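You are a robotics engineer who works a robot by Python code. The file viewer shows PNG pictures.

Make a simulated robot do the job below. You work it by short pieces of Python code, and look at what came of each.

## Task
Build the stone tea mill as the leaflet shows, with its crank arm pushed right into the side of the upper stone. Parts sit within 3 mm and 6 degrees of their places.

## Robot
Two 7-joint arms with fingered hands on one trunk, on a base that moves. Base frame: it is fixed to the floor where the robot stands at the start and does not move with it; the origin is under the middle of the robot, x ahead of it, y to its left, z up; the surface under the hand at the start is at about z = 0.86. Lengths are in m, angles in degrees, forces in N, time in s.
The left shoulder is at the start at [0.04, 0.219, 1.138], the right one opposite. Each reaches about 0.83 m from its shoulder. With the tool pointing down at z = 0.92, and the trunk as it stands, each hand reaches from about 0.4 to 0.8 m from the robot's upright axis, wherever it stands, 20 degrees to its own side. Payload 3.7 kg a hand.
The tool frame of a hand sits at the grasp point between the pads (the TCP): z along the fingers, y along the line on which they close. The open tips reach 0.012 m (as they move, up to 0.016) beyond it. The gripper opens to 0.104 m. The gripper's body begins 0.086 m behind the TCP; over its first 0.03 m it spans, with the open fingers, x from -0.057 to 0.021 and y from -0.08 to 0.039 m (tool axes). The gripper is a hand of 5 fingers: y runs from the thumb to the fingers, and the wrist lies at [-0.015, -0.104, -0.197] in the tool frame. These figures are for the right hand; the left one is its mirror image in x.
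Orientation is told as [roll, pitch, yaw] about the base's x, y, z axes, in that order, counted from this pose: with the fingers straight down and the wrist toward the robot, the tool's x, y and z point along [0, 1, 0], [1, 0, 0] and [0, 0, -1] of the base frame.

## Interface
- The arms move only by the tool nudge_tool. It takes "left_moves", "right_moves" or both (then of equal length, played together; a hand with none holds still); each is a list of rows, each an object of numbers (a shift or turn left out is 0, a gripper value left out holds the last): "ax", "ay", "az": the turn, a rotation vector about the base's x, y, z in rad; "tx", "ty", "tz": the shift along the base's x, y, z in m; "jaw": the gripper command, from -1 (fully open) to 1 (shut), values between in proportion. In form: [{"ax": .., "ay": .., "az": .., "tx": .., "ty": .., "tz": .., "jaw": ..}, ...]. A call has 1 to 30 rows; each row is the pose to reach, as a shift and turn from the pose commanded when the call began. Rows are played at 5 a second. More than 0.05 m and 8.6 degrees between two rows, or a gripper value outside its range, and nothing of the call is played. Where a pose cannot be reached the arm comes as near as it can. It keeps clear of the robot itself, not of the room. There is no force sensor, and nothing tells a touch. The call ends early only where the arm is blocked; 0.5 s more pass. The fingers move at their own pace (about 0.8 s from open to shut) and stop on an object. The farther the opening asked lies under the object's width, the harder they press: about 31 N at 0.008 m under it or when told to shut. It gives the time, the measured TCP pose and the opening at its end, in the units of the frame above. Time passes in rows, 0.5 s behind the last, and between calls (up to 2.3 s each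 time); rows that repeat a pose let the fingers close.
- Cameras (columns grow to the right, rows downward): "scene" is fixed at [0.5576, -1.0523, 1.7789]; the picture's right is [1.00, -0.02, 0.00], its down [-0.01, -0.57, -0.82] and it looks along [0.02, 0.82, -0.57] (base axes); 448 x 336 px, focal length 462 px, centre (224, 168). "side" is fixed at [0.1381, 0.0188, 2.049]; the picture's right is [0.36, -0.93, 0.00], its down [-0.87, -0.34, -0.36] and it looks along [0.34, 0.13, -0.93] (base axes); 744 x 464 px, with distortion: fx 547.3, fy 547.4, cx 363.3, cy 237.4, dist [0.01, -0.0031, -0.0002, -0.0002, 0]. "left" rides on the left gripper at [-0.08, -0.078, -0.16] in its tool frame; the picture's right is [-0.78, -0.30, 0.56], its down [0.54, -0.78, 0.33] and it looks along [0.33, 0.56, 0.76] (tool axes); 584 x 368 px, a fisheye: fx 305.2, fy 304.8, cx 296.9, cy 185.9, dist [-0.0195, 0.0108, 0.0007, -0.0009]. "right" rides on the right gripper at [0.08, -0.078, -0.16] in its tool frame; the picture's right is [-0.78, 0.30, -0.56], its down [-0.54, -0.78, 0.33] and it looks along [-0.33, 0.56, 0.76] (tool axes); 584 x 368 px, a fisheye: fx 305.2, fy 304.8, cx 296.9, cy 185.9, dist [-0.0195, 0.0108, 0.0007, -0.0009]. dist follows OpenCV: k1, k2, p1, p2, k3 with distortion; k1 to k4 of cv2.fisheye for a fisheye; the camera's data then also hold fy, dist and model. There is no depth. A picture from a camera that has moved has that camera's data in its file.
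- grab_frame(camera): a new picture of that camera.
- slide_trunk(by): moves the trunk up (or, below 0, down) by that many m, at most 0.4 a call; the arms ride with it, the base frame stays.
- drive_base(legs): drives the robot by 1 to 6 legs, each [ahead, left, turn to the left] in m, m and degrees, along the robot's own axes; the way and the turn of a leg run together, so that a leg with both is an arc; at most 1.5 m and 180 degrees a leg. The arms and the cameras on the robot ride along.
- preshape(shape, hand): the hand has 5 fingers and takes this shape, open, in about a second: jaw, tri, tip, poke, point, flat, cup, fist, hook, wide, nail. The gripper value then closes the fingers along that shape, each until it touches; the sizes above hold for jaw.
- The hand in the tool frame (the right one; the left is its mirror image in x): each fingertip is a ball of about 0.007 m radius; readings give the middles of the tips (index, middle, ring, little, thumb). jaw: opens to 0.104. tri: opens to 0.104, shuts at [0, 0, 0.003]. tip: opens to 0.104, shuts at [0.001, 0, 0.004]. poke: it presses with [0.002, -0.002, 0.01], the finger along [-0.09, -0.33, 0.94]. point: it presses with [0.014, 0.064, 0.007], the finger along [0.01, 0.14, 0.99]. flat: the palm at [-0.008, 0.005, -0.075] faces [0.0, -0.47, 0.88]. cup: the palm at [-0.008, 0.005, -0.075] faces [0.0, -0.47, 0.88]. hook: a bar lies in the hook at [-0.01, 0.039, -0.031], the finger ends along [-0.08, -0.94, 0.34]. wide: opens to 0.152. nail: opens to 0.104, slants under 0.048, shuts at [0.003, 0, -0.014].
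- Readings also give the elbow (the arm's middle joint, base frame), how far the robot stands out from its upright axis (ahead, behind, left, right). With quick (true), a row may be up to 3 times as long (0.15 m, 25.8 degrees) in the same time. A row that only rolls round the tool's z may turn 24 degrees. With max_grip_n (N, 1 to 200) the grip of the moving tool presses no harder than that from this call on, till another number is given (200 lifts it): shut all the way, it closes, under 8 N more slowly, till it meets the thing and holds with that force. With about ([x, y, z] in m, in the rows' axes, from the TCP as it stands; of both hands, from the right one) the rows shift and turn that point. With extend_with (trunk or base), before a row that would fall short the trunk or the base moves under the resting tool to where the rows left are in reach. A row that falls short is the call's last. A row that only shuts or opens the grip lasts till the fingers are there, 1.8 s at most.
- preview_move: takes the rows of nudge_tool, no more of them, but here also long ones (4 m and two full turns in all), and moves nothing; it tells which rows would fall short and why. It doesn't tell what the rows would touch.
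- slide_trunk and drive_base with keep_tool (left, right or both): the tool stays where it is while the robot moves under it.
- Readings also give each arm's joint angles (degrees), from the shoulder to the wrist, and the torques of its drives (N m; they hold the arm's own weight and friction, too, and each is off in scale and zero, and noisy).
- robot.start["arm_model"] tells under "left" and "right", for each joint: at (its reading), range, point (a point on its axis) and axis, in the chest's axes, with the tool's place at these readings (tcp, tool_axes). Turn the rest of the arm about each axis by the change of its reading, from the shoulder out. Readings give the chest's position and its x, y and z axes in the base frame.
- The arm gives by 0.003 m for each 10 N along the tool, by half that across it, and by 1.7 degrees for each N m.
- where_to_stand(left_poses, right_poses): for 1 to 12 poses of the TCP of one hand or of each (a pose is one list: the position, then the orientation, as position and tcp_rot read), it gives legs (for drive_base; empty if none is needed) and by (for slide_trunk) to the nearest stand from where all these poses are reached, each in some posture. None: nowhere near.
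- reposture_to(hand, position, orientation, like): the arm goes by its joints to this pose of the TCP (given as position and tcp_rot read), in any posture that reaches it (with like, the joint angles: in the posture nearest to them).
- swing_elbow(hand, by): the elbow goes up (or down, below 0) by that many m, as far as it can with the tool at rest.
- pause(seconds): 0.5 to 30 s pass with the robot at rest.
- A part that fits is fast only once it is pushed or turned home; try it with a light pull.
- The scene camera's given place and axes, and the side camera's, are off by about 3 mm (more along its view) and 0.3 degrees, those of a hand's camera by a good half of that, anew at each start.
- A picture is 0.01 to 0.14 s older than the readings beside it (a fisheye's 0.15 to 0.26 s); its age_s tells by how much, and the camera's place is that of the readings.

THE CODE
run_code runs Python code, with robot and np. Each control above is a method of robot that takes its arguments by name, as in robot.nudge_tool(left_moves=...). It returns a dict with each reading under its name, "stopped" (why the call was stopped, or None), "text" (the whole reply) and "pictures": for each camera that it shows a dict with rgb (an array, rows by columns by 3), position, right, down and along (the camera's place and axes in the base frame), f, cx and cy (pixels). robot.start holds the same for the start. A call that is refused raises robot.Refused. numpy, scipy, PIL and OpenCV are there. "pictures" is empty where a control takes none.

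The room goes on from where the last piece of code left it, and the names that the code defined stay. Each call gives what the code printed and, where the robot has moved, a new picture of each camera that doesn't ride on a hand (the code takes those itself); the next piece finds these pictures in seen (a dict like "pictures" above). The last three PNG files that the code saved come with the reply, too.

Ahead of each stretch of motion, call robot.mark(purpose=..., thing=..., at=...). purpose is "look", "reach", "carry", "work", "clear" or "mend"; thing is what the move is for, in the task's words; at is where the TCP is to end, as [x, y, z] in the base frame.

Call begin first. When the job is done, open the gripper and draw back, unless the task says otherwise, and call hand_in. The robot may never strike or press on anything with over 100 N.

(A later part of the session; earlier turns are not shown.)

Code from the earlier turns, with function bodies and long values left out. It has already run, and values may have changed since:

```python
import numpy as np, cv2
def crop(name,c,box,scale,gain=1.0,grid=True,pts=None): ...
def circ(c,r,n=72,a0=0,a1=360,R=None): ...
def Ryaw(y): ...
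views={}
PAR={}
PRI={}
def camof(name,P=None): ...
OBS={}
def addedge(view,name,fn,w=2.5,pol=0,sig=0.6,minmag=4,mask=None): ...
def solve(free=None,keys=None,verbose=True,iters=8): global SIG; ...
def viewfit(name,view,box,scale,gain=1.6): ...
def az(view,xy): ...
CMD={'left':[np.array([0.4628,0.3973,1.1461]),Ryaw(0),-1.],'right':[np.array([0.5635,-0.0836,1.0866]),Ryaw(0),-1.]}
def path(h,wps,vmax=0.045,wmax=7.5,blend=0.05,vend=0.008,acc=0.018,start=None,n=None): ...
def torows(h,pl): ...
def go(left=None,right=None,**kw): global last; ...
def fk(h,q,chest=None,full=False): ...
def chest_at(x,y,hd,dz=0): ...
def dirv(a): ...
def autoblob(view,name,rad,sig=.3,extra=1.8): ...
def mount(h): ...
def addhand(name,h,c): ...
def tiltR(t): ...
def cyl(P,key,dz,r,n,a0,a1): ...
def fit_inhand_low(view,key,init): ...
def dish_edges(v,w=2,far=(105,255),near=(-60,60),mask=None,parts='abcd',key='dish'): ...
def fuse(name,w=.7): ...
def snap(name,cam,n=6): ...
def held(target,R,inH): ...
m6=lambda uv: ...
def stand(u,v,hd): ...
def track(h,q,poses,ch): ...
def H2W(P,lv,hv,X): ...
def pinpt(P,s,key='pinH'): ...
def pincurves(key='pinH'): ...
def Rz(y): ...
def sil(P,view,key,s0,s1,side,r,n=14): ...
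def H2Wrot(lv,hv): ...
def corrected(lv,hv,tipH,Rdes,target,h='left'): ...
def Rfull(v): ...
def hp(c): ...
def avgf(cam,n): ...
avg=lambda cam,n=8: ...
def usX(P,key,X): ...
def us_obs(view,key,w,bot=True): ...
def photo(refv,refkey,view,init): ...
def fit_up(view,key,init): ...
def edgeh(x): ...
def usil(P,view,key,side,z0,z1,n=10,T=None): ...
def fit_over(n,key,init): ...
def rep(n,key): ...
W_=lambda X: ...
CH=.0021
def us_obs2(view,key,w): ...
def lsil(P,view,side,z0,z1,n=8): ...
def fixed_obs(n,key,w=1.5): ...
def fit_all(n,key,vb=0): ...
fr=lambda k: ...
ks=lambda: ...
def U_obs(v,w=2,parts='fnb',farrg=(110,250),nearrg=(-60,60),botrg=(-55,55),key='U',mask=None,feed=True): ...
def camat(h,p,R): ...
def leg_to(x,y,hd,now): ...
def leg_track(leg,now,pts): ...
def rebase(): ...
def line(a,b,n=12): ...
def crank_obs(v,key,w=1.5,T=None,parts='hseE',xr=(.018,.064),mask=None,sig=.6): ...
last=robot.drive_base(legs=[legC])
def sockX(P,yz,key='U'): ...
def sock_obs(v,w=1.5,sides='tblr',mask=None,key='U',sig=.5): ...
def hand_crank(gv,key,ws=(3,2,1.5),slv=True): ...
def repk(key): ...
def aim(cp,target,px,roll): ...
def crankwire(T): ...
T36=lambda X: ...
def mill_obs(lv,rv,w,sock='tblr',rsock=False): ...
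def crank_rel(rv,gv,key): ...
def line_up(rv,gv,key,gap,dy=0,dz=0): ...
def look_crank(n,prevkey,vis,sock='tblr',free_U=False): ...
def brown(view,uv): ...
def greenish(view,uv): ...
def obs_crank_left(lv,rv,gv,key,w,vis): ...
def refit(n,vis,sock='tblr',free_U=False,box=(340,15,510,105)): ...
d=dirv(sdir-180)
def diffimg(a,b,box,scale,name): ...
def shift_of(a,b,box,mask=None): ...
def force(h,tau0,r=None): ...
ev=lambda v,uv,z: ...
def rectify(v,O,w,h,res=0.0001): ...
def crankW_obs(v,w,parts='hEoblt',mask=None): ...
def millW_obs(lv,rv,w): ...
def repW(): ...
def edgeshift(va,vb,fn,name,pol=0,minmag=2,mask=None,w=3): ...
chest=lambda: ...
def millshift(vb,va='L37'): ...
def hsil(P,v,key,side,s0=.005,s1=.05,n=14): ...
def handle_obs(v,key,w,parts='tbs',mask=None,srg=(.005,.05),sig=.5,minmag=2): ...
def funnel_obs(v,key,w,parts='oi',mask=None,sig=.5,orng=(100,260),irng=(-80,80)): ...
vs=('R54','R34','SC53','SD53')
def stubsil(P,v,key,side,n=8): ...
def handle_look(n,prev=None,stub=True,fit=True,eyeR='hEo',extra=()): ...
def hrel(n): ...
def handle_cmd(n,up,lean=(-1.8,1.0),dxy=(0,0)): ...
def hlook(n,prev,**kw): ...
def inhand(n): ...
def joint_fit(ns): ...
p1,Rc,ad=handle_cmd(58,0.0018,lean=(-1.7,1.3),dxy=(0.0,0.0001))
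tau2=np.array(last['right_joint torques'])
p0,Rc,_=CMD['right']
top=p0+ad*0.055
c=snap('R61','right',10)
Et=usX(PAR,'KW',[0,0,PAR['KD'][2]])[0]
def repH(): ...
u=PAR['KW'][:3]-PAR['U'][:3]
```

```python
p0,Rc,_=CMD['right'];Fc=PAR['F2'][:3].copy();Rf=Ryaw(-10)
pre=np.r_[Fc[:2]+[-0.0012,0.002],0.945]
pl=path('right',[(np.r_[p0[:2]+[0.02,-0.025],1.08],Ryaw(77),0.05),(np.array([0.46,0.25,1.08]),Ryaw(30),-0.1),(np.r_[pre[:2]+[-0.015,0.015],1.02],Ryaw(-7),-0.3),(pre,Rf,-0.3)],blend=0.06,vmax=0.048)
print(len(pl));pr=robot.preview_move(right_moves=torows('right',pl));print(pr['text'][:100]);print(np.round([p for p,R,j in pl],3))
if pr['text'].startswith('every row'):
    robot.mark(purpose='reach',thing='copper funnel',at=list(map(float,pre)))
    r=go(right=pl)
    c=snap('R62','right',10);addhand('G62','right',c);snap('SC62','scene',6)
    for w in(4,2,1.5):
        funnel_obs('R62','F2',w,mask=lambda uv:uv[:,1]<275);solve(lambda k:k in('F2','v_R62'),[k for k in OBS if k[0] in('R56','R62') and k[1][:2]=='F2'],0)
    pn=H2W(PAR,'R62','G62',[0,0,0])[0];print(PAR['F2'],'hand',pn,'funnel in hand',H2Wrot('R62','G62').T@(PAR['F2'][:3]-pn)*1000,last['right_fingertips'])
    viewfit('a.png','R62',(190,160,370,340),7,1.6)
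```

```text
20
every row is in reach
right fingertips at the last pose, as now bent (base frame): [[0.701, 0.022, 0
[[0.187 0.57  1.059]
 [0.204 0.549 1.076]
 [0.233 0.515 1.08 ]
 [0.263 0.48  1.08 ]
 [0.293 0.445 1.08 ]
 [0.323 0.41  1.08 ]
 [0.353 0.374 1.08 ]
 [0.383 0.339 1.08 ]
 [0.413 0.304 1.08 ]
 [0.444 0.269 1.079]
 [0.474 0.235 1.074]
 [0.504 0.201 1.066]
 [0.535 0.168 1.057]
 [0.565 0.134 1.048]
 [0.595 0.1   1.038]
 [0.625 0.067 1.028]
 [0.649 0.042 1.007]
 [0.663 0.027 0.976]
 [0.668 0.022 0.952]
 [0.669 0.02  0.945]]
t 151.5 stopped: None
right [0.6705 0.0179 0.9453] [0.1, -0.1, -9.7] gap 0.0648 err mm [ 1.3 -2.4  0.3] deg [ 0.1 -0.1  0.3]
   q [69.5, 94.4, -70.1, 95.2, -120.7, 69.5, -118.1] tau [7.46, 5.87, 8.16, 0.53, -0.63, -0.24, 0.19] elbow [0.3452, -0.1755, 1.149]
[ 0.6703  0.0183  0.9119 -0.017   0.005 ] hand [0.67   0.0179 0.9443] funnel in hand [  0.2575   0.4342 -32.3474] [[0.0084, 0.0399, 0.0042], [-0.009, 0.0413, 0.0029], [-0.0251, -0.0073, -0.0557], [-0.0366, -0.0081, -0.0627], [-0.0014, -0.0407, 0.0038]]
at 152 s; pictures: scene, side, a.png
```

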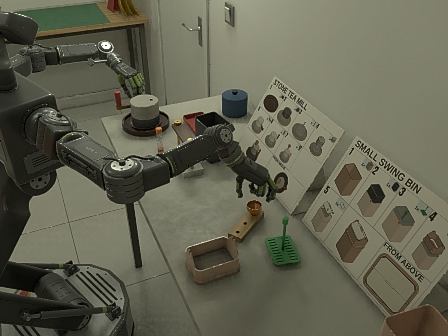

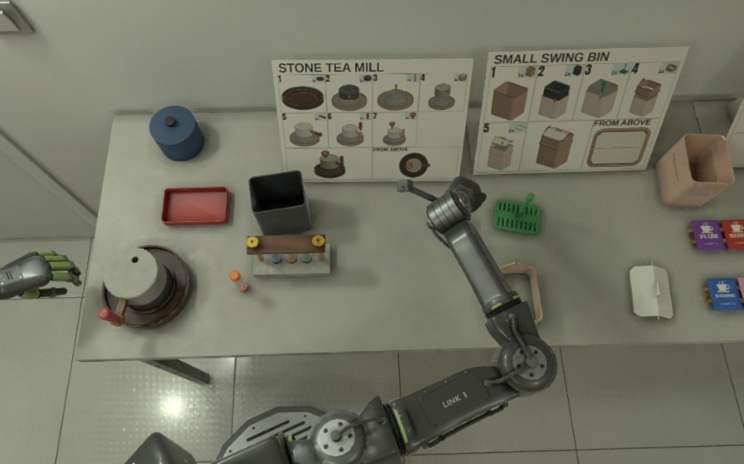

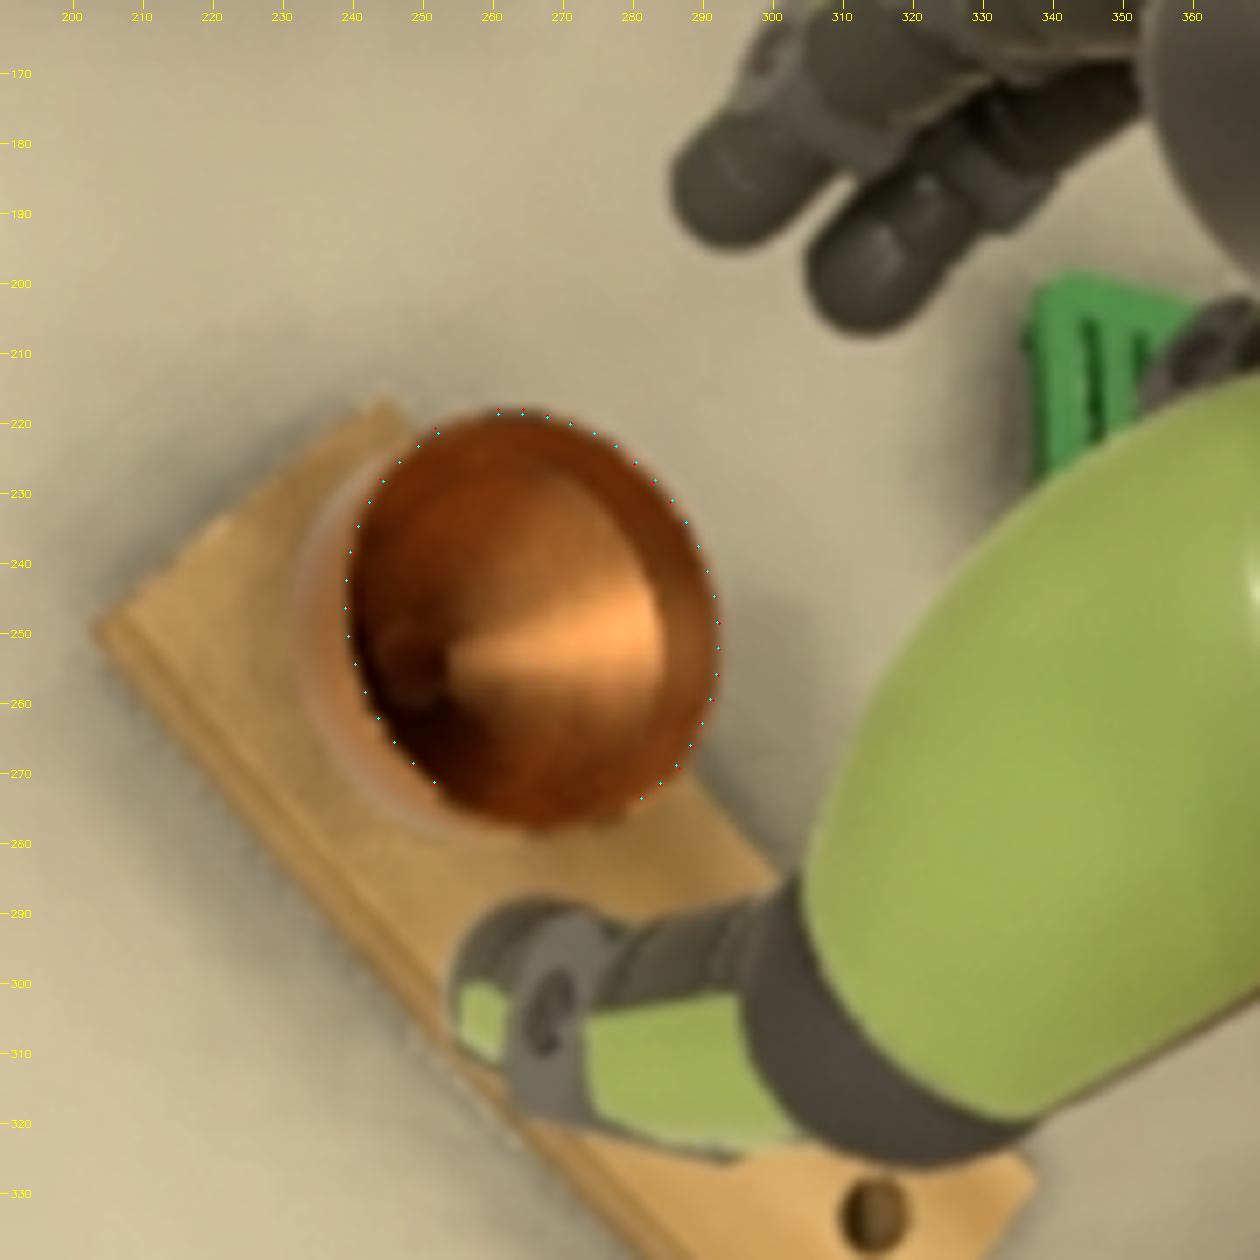

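```python
p0,Rc,_=CMD['right'];pc=p0+[0,0.0002,-0.0346]
robot.mark(purpose='reach',thing='copper funnel',at=list(map(float,pc)))
r=go(right=path('right',[(pc,Rc,-0.15)],vmax=0.02,vend=0.005))
c=snap('R63','right',10);addhand('G63','right',c);snap('SC63','scene',8)
for w in(4,2,1.5):
    funnel_obs('R63','F2',w,mask=lambda uv:(uv[:,1]<255)&(uv[:,0]<312));solve(lambda k:k in('F2','v_R62','v_R63'),[k for k in OBS if k[0] in('R56','R62','R63') and k[1][:2]=='F2'],0)
pn=H2W(PAR,'R63','G63',[0,0,0])[0];print(PAR['F2'],'hand',pn,'funnel in hand',H2Wrot('R63','G63').T@(PAR['F2'][:3]-pn)*1000,last['right_fingertips'])
viewfit('a.png','R63',(210,160,370,320),8,1.6);crop('b.png',views['SC63']['c'],(225,175,285,235),14,1.8)
```

```text
t 152.5 stopped: None
right [0.6694 0.0194 0.911 ] [0.1, -0.1, -9.7] gap 0.0596 err mm [ 0.2 -1.1  0.6] deg [ 0.1 -0.1  0.3]
   q [66.1, 94.1, -73.1, 95.2, -122.7, 64.2, -114.2] tau [7.37, 7.09, 8.11, 0.53, -0.56, -0.25, 0.16] elbow [0.3437, -0.1769, 1.1464]
[ 0.6703  0.0183  0.9119 -0.0136  0.0031] hand [0.6687 0.0185 0.9107] funnel in hand [1.5836 0.1307 1.1972] [[0.0087, 0.0363, 0.0043], [-0.0096, 0.0364, 0.0043], [-0.0251, -0.0073, -0.0557], [-0.0366, -0.0081, -0.0627], [0.0, -0.0379, 0.0027]]
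at 153 s; pictures: scene, side, a.png, b.png
```

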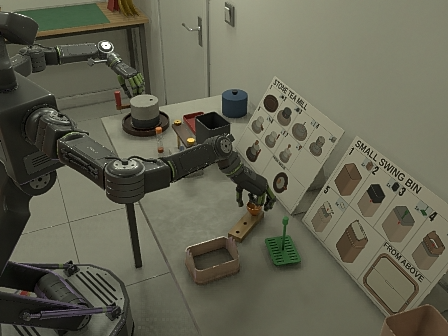

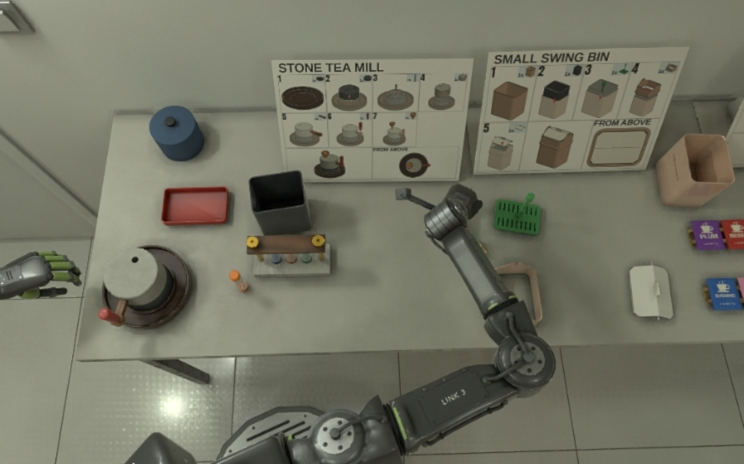

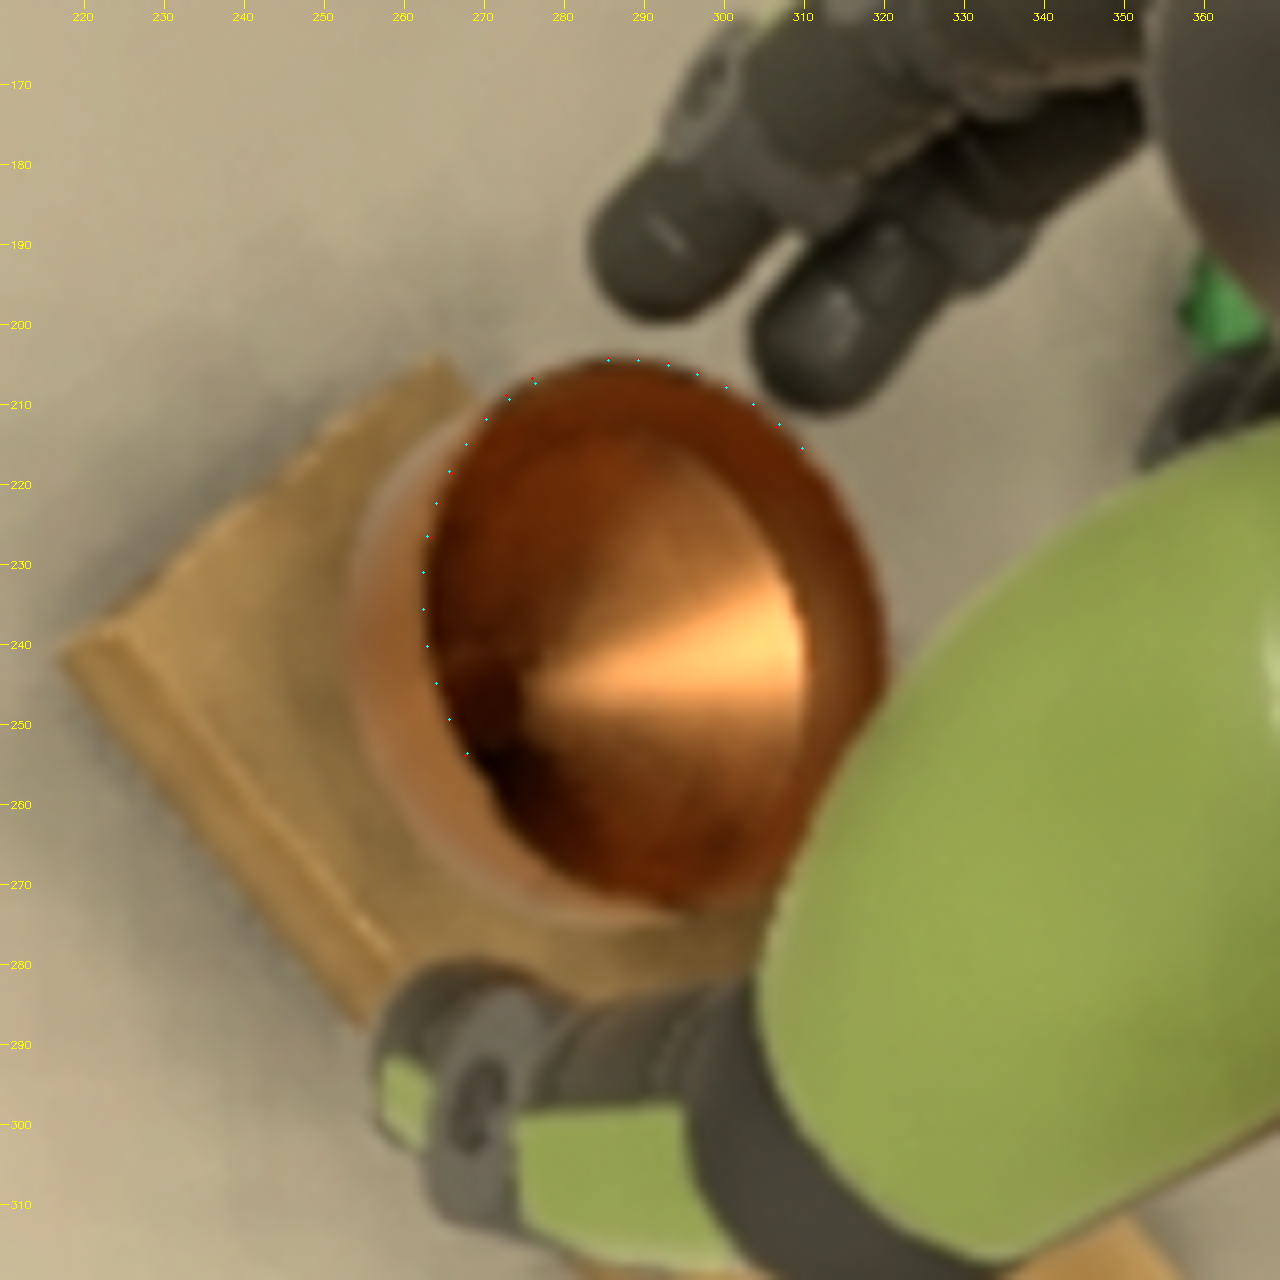

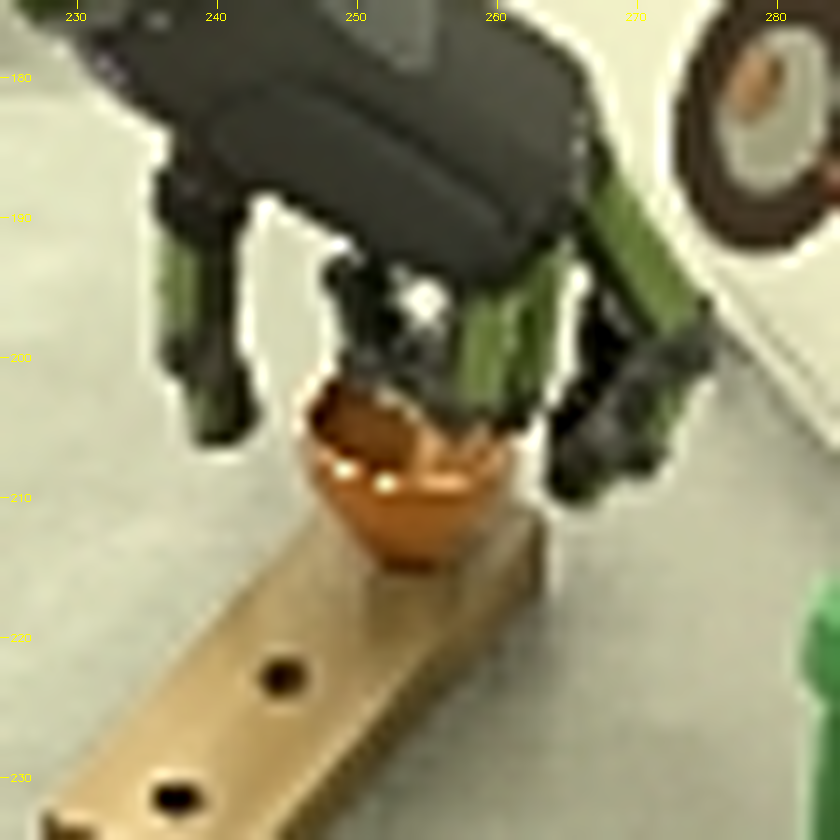

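```python
p0,Rc,_=CMD['right'];p1=p0+[0.0008,0,-0.0012]
robot.mark(purpose='carry',thing='copper funnel',at=list(map(float,p1+[0,0,0.04])))
r=go(right=[(p1,Rc,0.02),(p1,Rc,0.31),(p1,Rc,0.31)]+[(p1+[0,0,z],Rc,0.31) for z in(0.004,0.011,0.02,0.032,0.04)],max_grip_n=12)
print(last['right_fingertips'])
c=snap('R64','right',10);addhand('G64','right',c);snap('SC64','scene',10)
PAR['fH']=np.array([0.0005,0,0.0025,0,0]);PRI['fH']=(PAR['fH'].copy(),[.003,.003,.002,.08,.08])
def funnel_hand(gv,key,ws=(4,2,1.5),slv=True):
    m=lambda uv:~((uv[:,1]>256)&(uv[:,0]>268))&~((uv[:,0]>312)&(uv[:,1]>238))
    for w in ws:
        funnel_obs(gv,key,w,mask=m,irng=(-85,85));a=az(gv,PAR[key])
        addedge(gv,key+'_bi',lambda P:cyl(P,key,-P['FB'][0],P['FD'][1]-.0003,12,a+140,a+215),w,sig=.6,minmag=2,pol=-1,mask=m)
        if slv: solve(lambda k:k==key,[k for k in OBS if k[0]==gv],0)
funnel_hand('G64','fH');print(PAR['fH'],SIG['fH']*1000)
viewfit('a.png','G64',(210,160,370,320),8,1.6);crop('b.png',views['SC64']['c'],(225,170,285,230),14,1.8)
```

```text
t 155.4 stopped: None
right [0.6715 0.0188 0.9507] [0.2, -0.1, -9.8] gap 0.0389 err mm [ 1.5 -1.7  1.5] deg [ 0.2 -0.1  0.2]
   q [68.7, 94.2, -68.3, 95.1, -120.4, 70.3, -118.6] tau [6.9, 5.43, 8.03, 0.07, -0.63, -0.42, 0.12] elbow [0.3437, -0.1758, 1.1474]
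[[0.0092, 0.0263, 0.004], [-0.0098, 0.0284, 0.004], [-0.0248, -0.0039, -0.0651], [-0.0374, -0.005, -0.0696], [0.0002, -0.0256, 0.002]]
[0.0001 0.0004 0.0039 0.0005 0.0203] [ 0.7941  0.5453  1.3461 11.5341 11.5446]
at 155 s; pictures: scene, side, a.png, b.png
```

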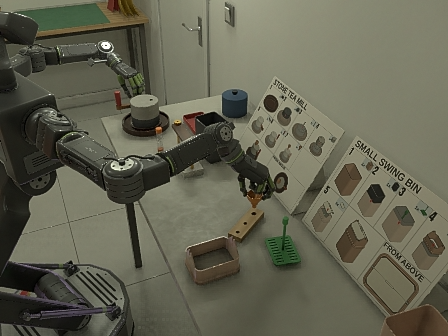

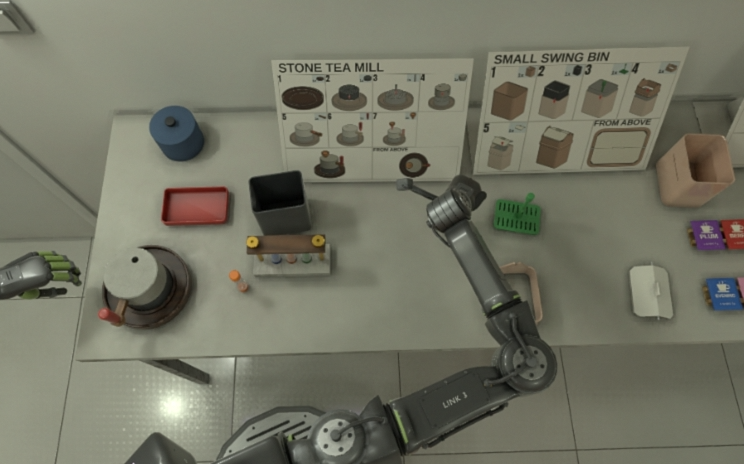

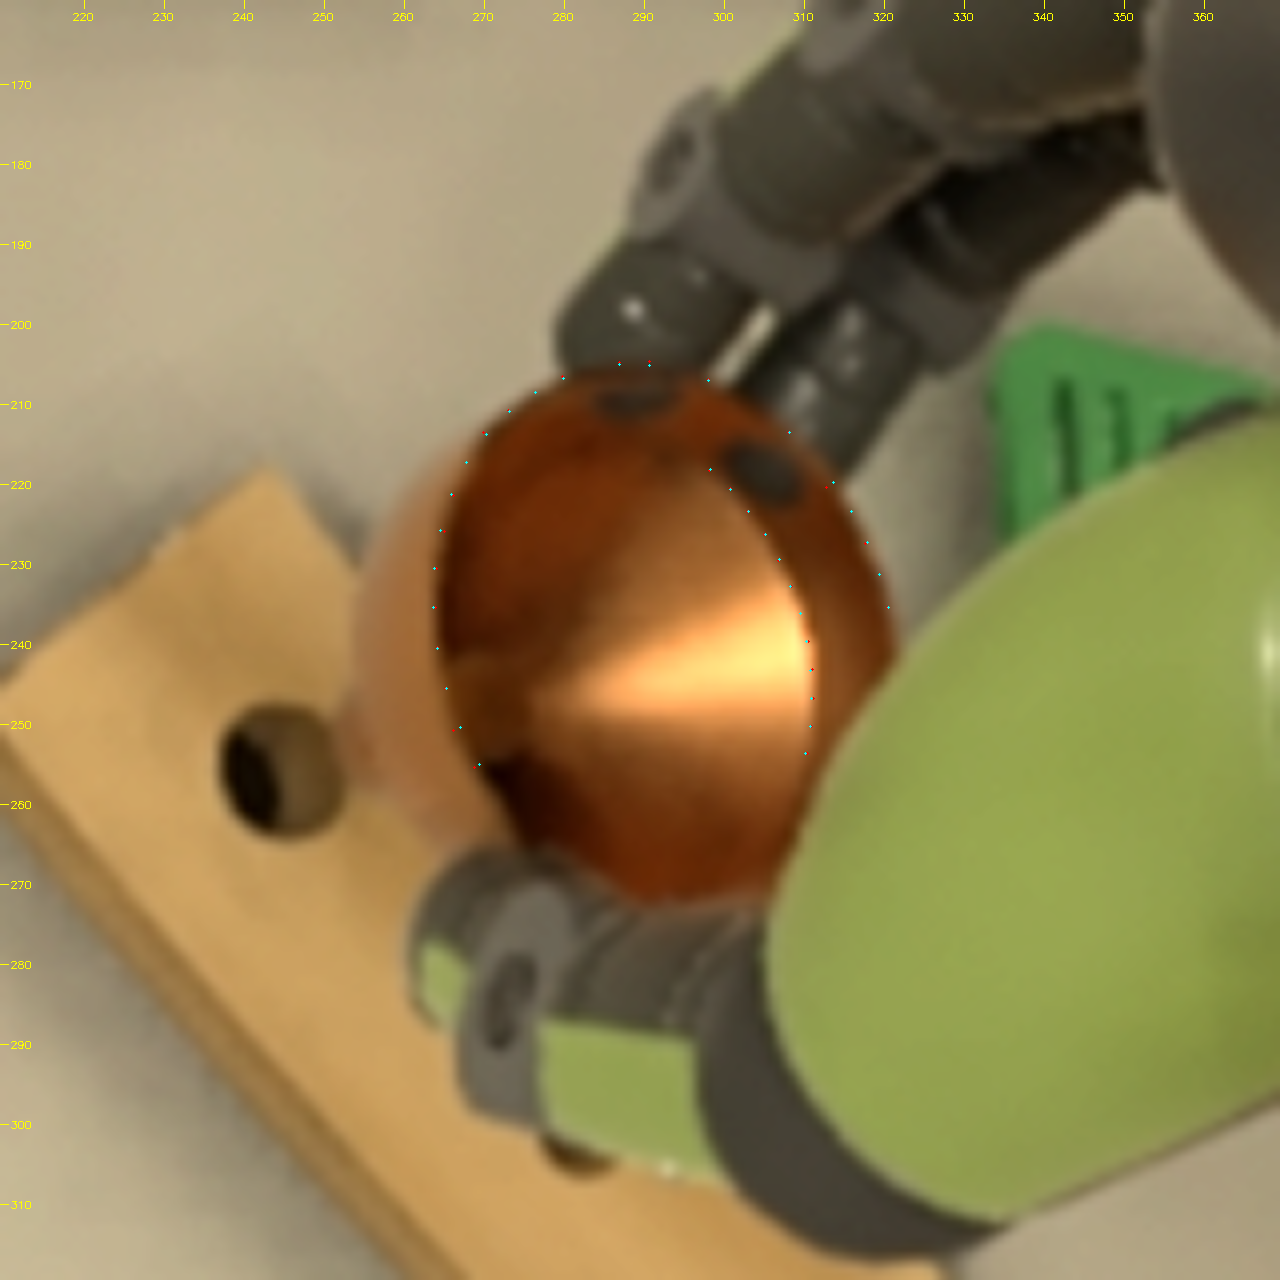

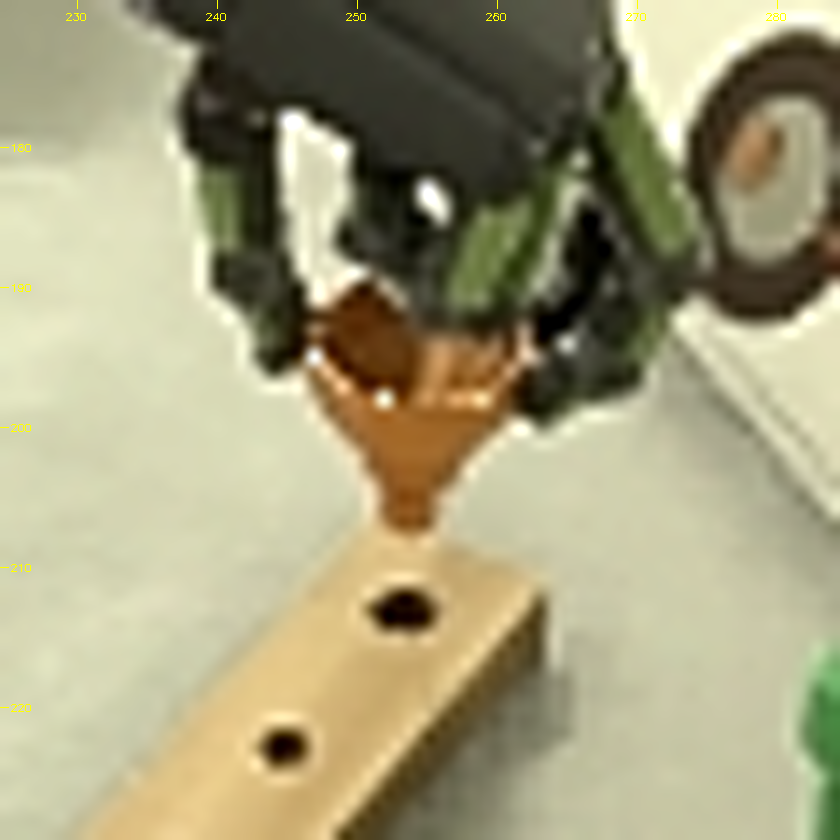

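```python
p0,Rc,_=CMD['right'];Fh=usX(PAR,'U',[.0282,0,0])[0];print(Fh);Re=Ryaw(70)
hov=np.r_[Fh[:2]+[-0.0008,0.002],1.029]
pl=path('right',[(np.r_[p0[:2]+[-0.02,0.025],1.06],Ryaw(-3),0.31),(np.array([0.50,0.27,1.10]),Ryaw(30),0.31),(np.r_[hov[:2]+[0.018,-0.03],1.09],Ryaw(67),0.31),(hov,Re,0.31)],blend=0.06,vmax=0.046,vend=0.006,acc=0.015)
print(len(pl));pr=robot.preview_move(right_moves=torows('right',pl));print(pr['text'][:60]);print(np.round([p for p,R,j in pl],3))
if pr['text'].startswith('every row'):
    robot.mark(purpose='carry',thing='copper funnel, into the feed hole of the upper stone',at=list(map(float,hov)))
    r=go(right=pl);print(last['right_fingertips'])
    c=snap('R65','right',10);addhand('G65','right',c);snap('L65','left',10)
    crop('a.png',views['L65']['c'],(220,0,350,110),10,1.6);crop('b.png',c,(140,150,370,368),5,1.5)
```

```text
[0.3079 0.5969 0.9721]
21
every row is in reach
right fingertips at the last pose, as 
[[0.668 0.024 0.963]
 [0.663 0.03  0.99 ]
 [0.654 0.041 1.029]
 [0.639 0.063 1.055]
 [0.618 0.094 1.069]
 [0.594 0.13  1.075]
 [0.57  0.166 1.081]
 [0.545 0.202 1.088]
 [0.521 0.238 1.094]
 [0.498 0.275 1.098]
 [0.475 0.312 1.098]
 [0.453 0.35  1.097]
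 [0.431 0.388 1.096]
 [0.409 0.426 1.095]
 [0.387 0.464 1.094]
 [0.364 0.502 1.092]
 [0.343 0.539 1.09 ]
 [0.325 0.57  1.074]
 [0.314 0.588 1.051]
 [0.309 0.596 1.034]
 [0.307 0.599 1.029]]
t 160.7 stopped: None
right [0.3076 0.5968 1.0297] [0.1, 0.0, 69.7] gap 0.0379 err mm [ 0.5 -2.1  0.7] deg [ 0.   0.1 -0.3]
   q [86.1, 13.5, -68.2, 85.5, -121.4, 83.0, -137.7] tau [17.78, 0.49, 7.73, 1.44, -0.49, -0.67, 0.17] elbow [0.3847, 0.2293, 1.1292]
[[0.0092, 0.0263, 0.004], [-0.0083, 0.0276, 0.0039], [-0.0248, -0.0039, -0.0651], [-0.0373, -0.0051, -0.0705], [0.0002, -0.0256, 0.002]]
at 161 s; pictures: scene, side, a.png, b.png
```

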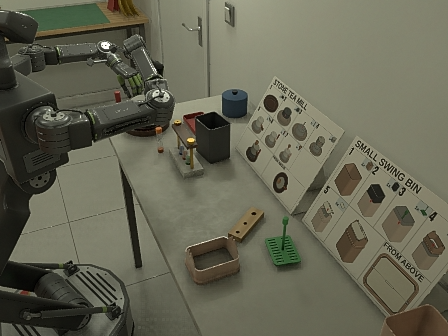

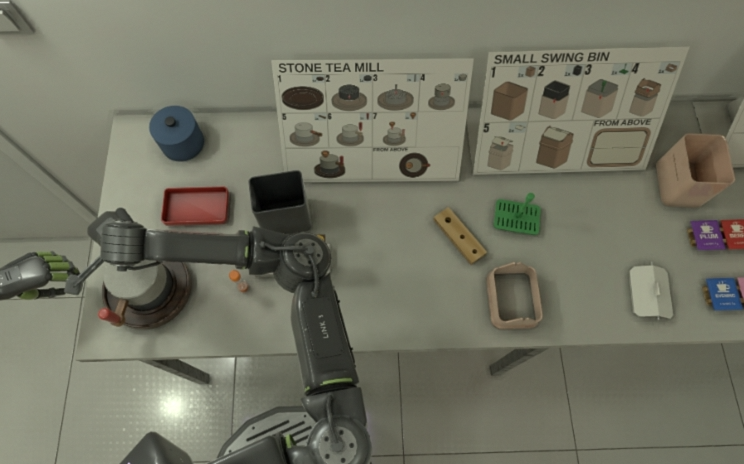

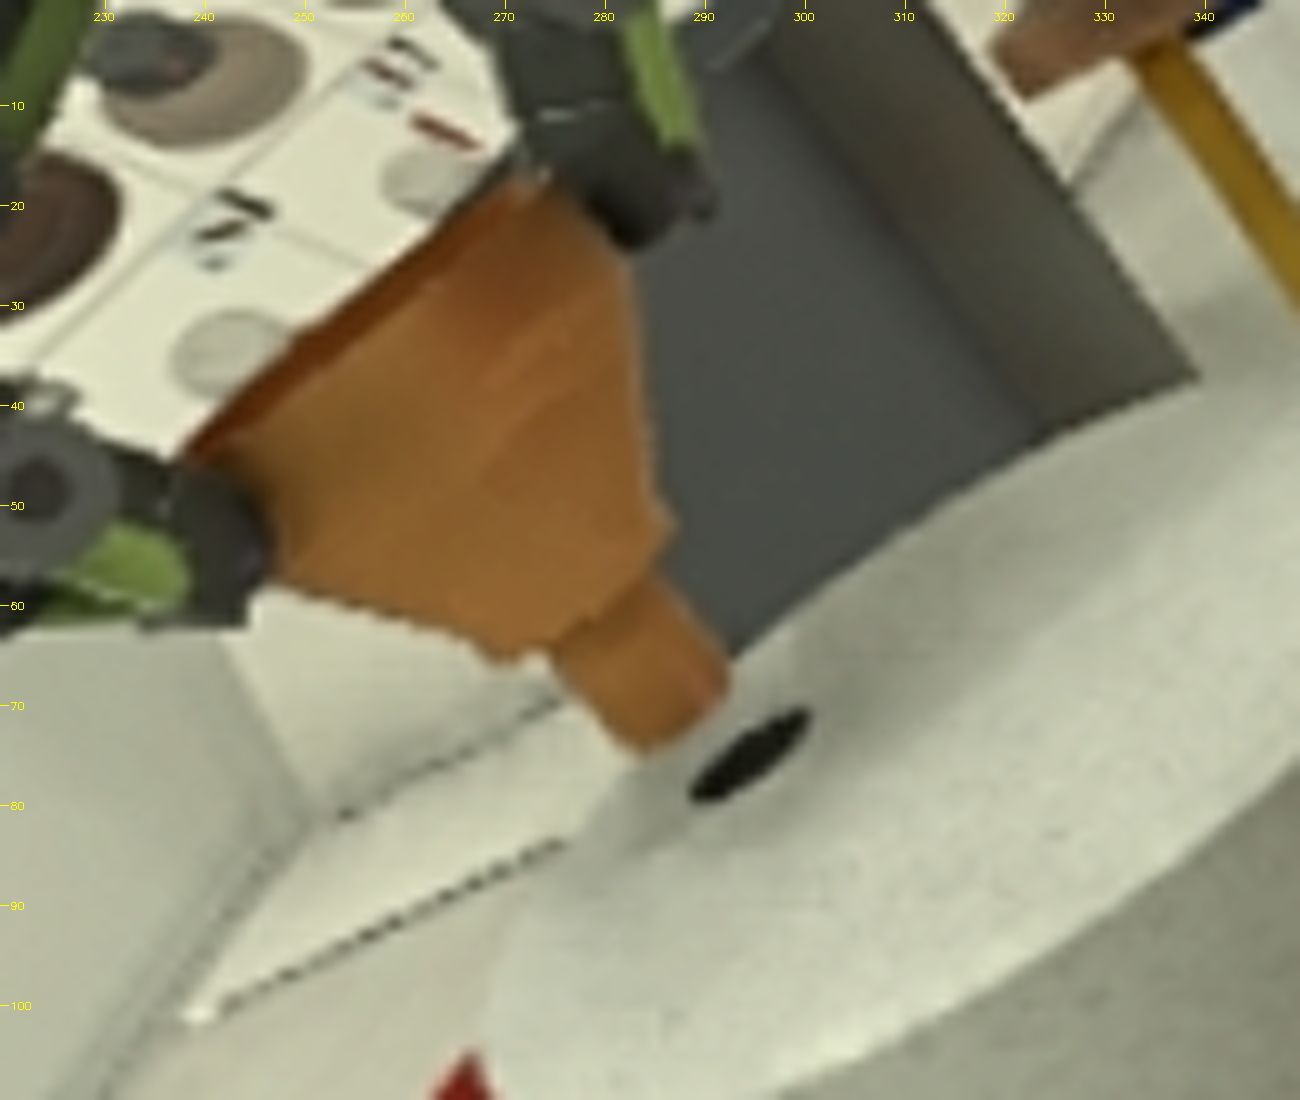

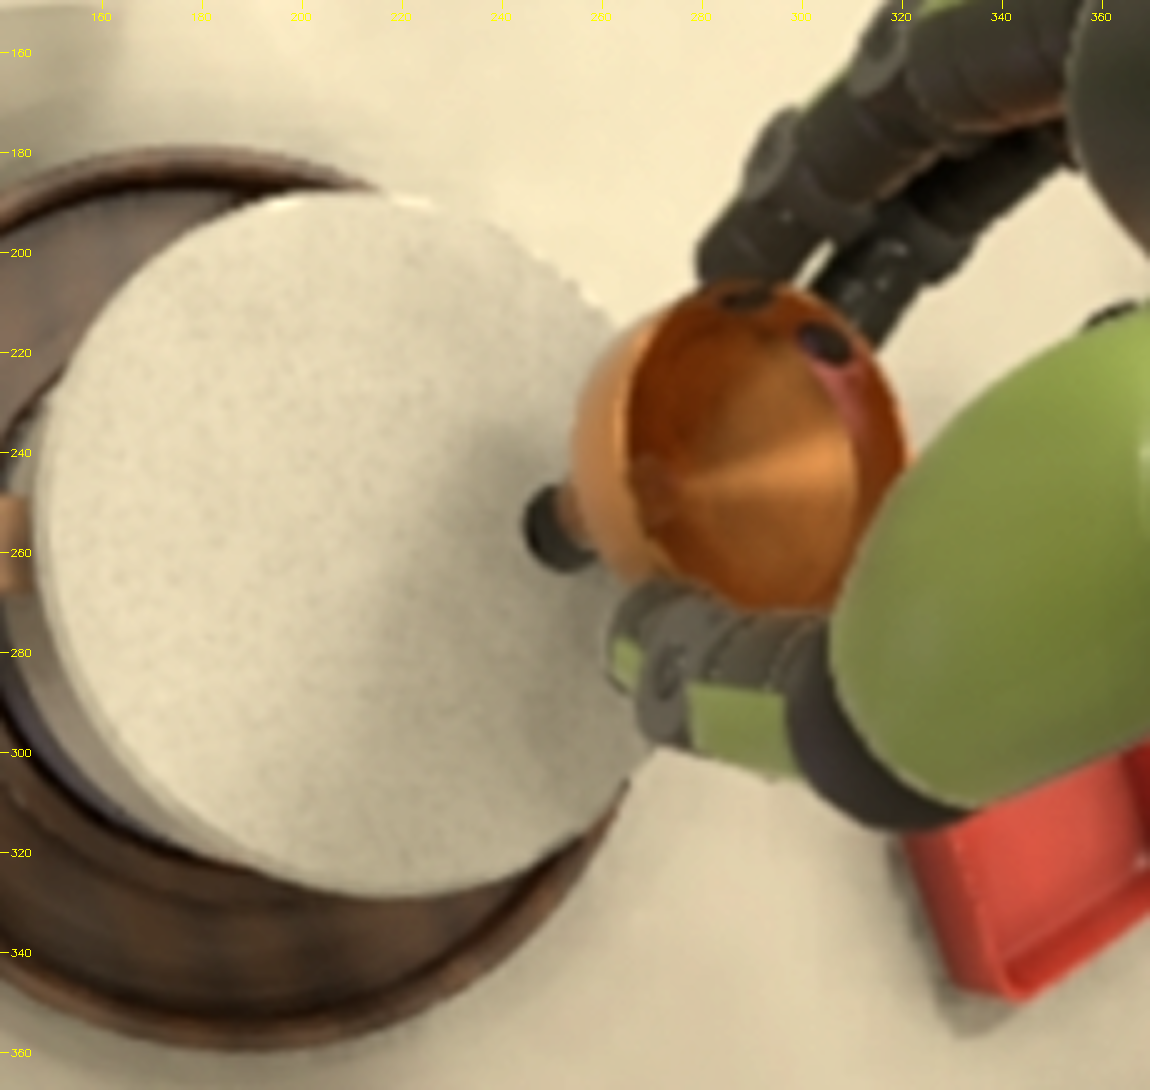

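```python
PAR['SP']=np.array([0.0061,0.0492,0.0228,0.0098]);PRI['SP']=(PAR['SP'].copy(),[.0008,.002,.001,.001])  # spout r, tip depth, cone r at .012, cone r at .033
PAR['FE']=usX(PAR,'U',[.0282,0,0])[0];PRI['FE']=(PAR['FE'].copy(),[.003,.003,.0004])
def fsil(P,v,key,side,s,r):
    ax=tiltR(P[key][3:5])@[0,0,-1.];X=P[key][:3]+np.outer(s,ax)
    nn=np.cross(ax,X-camof(v,P)['position']);nn/=np.linalg.norm(nn,axis=1,keepdims=True);return X+side*np.asarray(r).reshape(-1,1)*nn
def funnel_look(n,prevH,tipvis=True,free=('SP',),spr=(.038,.0465)):
    lv,rv,gv,key='L%d'%n,'R%d'%n,'G%d'%n,'f%d'%n
    if key not in PAR:
        ax=H2Wrot(rv,gv)@tiltR(prevH[3:5])[:,2];PAR[key]=np.r_[H2W(PAR,rv,gv,prevH[:3])[0],-ax[1],ax[0]];PRI[key]=(PAR[key].copy(),[.004,.004,.003,.1,.1])
    for k in [k for k in OBS if k[0] in(lv,rv)]: OBS.pop(k)
    m=lambda uv:~((uv[:,1]>256)&(uv[:,0]>268))&~((uv[:,0]>312)&(uv[:,1]>238))
    for w in(3,2,1.5,1.5):
        funnel_obs(rv,key,w,mask=m,irng=(-85,85));a=az(rv,PAR[key]);al=az(lv,PAR[key])
        addedge(rv,key+'_bi',lambda P:cyl(P,key,-P['FB'][0],P['FD'][1]-.0003,12,a+140,a+215),w,sig=.8,minmag=2,pol=-1,mask=m)
        for sd in(1,-1):
            s=np.linspace(.016,.030,9);addedge(lv,key+'_cone%d'%sd,lambda P,sd=sd,s=s:fsil(P,lv,key,sd,s,P['SP'][2]+(P['SP'][3]-P['SP'][2])*(s-.012)/.021),w,sig=.6,minmag=2)
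            s2=np.linspace(*spr,7);addedge(lv,key+'_sp%d'%sd,lambda P,sd=sd,s2=s2:fsil(P,lv,key,sd,s2,P['SP'][0]+0*s2),w,sig=.4,minmag=2)
        addedge(lv,key+'_rimfar',lambda P:cyl(P,key,0,P['FD'][0]+.0005,16,al+130,al+230),w,sig=.7,minmag=3)
        if tipvis:
            addedge(lv,key+'_tip',lambda P:cyl(P,key,-P['SP'][1],P['SP'][0]-.0004,8,al-45,al+45),w,sig=.5,minmag=2)
            addedge(rv,key+'_tip',lambda P:cyl(P,key,-P['SP'][1],P['SP'][0]-.0002,8,a-45,a+45),w,sig=.5,minmag=2)
        addedge(lv,'FE',lambda P:circ(P['FE'],P['feedr'][0],*((24,0,345) if tipvis else (14,al-90,al+90))),w,pol=1,sig=.4,minmag=4)
        addedge(rv,'FE',lambda P:circ(P['FE'],P['feedr'][0],14,a-80,a+80),w,pol=1,sig=.4,minmag=4)
        solve(lambda k:k in(key,'FE','v_'+lv,'v_'+rv)+free,[k for k in OBS if k[0] in(lv,rv)],0)
    ax=tiltR(PAR[key][3:5])[:,2];tip=PAR[key][:3]-ax*PAR['SP'][1]
    print('feed',PAR['FE'],'tip rel mm',np.round((tip-PAR['FE'])*1000,2),'lean',np.round(np.degrees(ax[:2]),1),'SP',PAR['SP'],'v',PAR['v_'+rv],PAR['v_'+lv])
    Ra=H2Wrot(rv,gv);th=Ra.T@(PAR[key][:3]-H2W(PAR,rv,gv,[0,0,0])[0]);ah=Ra.T@ax;print('in hand',th,ah)
    viewfit('a.png',lv,(230,10,330,100),13,1.6);viewfit('b.png',rv,(230,195,340,290),12,1.5)
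    return tip,ax,np.r_[th,-ah[1],ah[0]]
tip,ax,fH=funnel_look(65,PAR['fH'])
```

```text
feed [0.3085 0.5952 0.9722] tip rel mm [1.7  1.79 7.63] lean [ 0.5 -0. ] SP [0.0068 0.0495 0.0232 0.0099] v [ 0.0004 -0.0001  0.     -0.     -0.0003  0.0003] [ 0.0008  0.0002  0.0002  0.0002 -0.0004 -0.0002]
in hand [ 0.001  -0.002   0.0001] [ 0.0036 -0.0062  1.    ]
at 161 s; pictures: a.png, b.png
```

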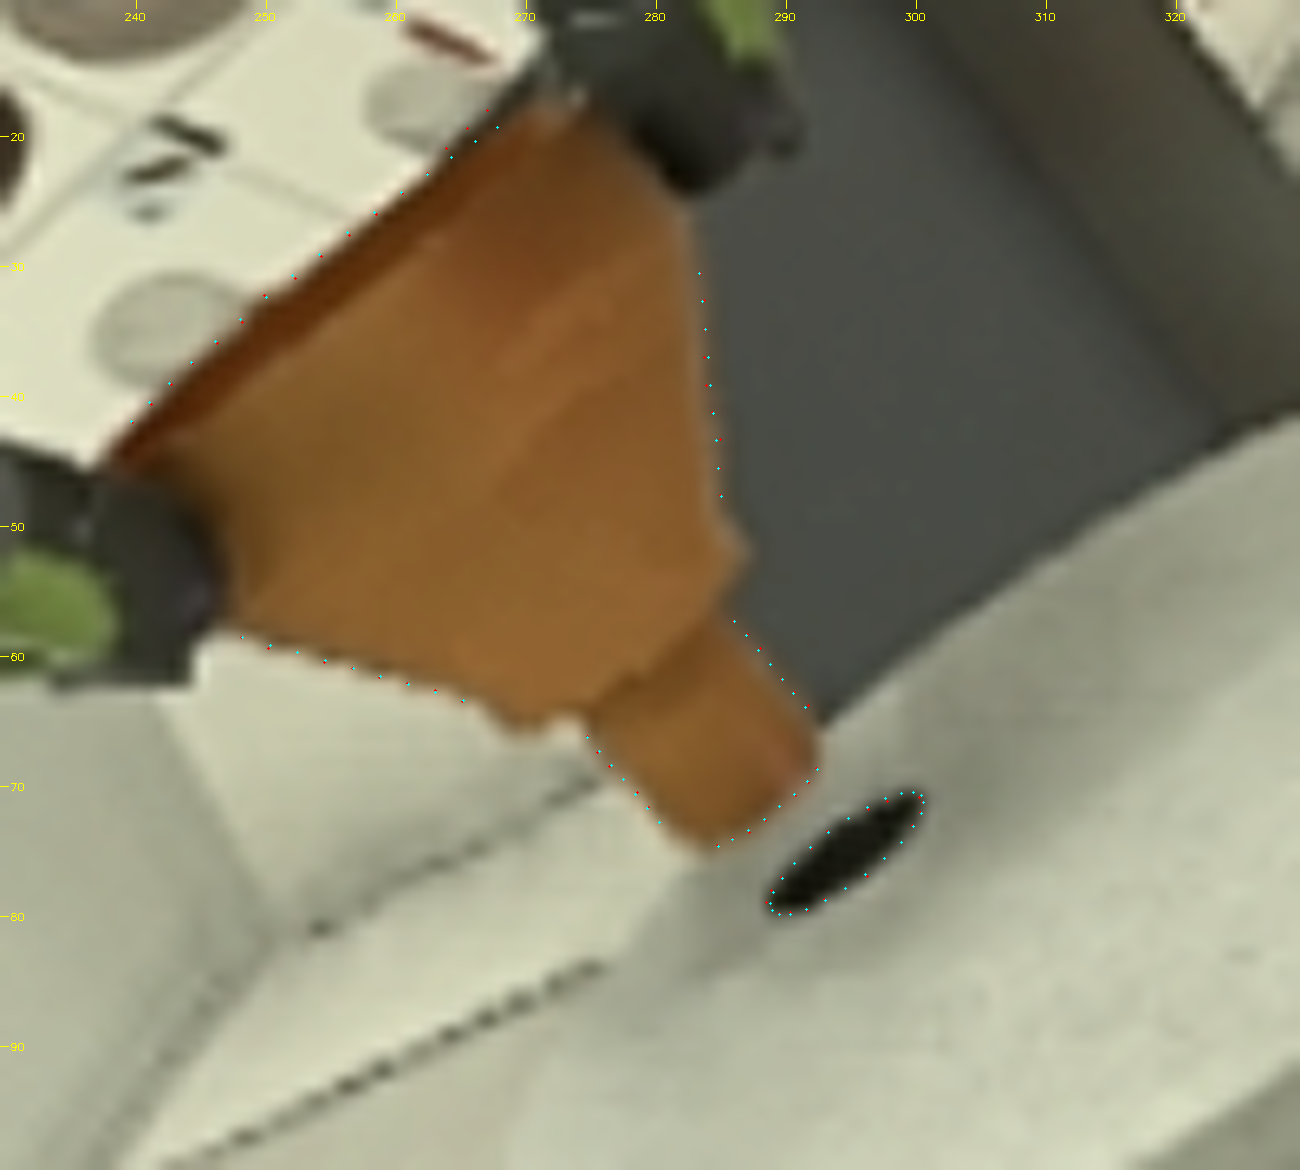

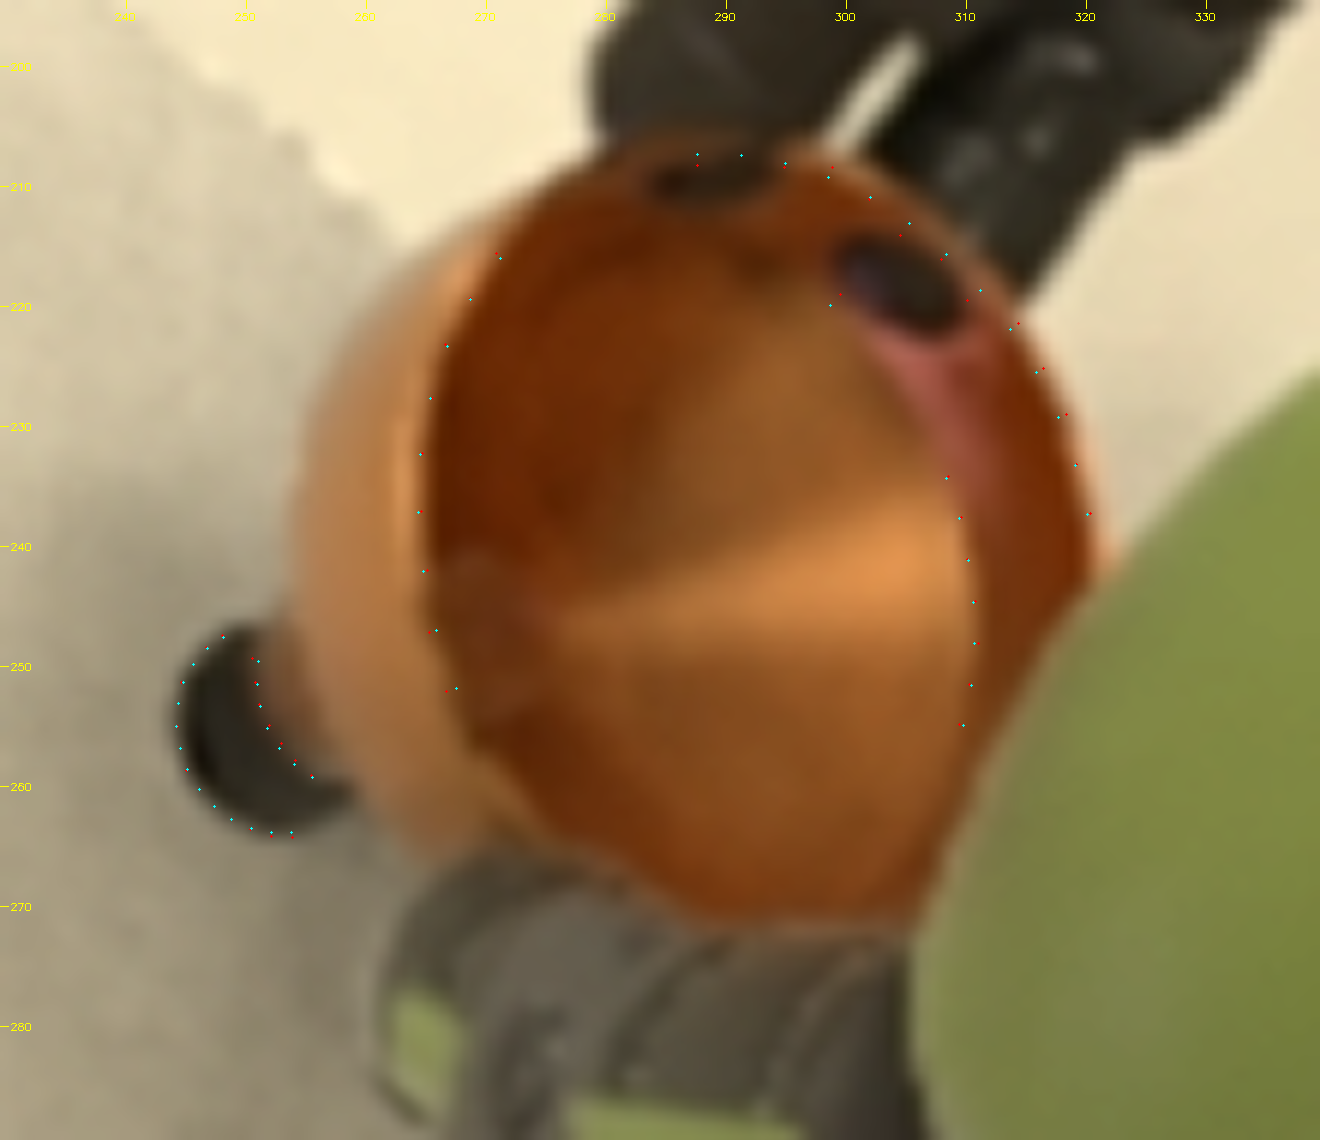

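```python
p0,Rc,_=CMD['right'];e=tip-PAR['FE'];p1=p0+[-e[0],-e[1],-(e[2]-0.002)]
robot.mark(purpose='carry',thing='copper funnel, into the feed hole of the upper stone',at=list(map(float,p1)))
r=go(right=[(p1+[0,0,0.003],Rc,0.31),(p1,Rc,0.31)])
c=snap('R66','right',10);addhand('G66','right',c);snap('L66','left',10)
print('in-hand',shift_of('R65','R66',(262,215,322,255)))
tip,ax,fH=funnel_look(66,fH,tipvis=False,free=())
```

```text
t 161.5 stopped: None
right [0.3064 0.5945 1.0236] [0.2, 0.0, 69.7] gap 0.0379 err mm [ 1.  -2.6  0.2] deg [ 0.1  0.2 -0.3]
   q [85.7, 13.9, -68.5, 86.4, -121.7, 82.8, -137.1] tau [17.34, 0.68, 7.46, 2.02, -0.57, -0.53, 0.29] elbow [0.3844, 0.2294, 1.1248]
in-hand [0. 0. 1.]
feed [0.3076 0.5958 0.9721] tip rel mm [ 1.1  -0.91  2.44] lean [ 0.7 -0.2] SP [0.0068 0.0495 0.0232 0.0099] v [ 0.0004  0.0005  0.      0.0003 -0.0001  0.0005] [ 0.0008  0.0006  0.0002  0.0004 -0.0002 -0.0004]
in hand [ 0.0005 -0.0019  0.0005] [ 0.0023 -0.0083  1.    ]
at 161 s; pictures: scene, side, a.png, b.png
```

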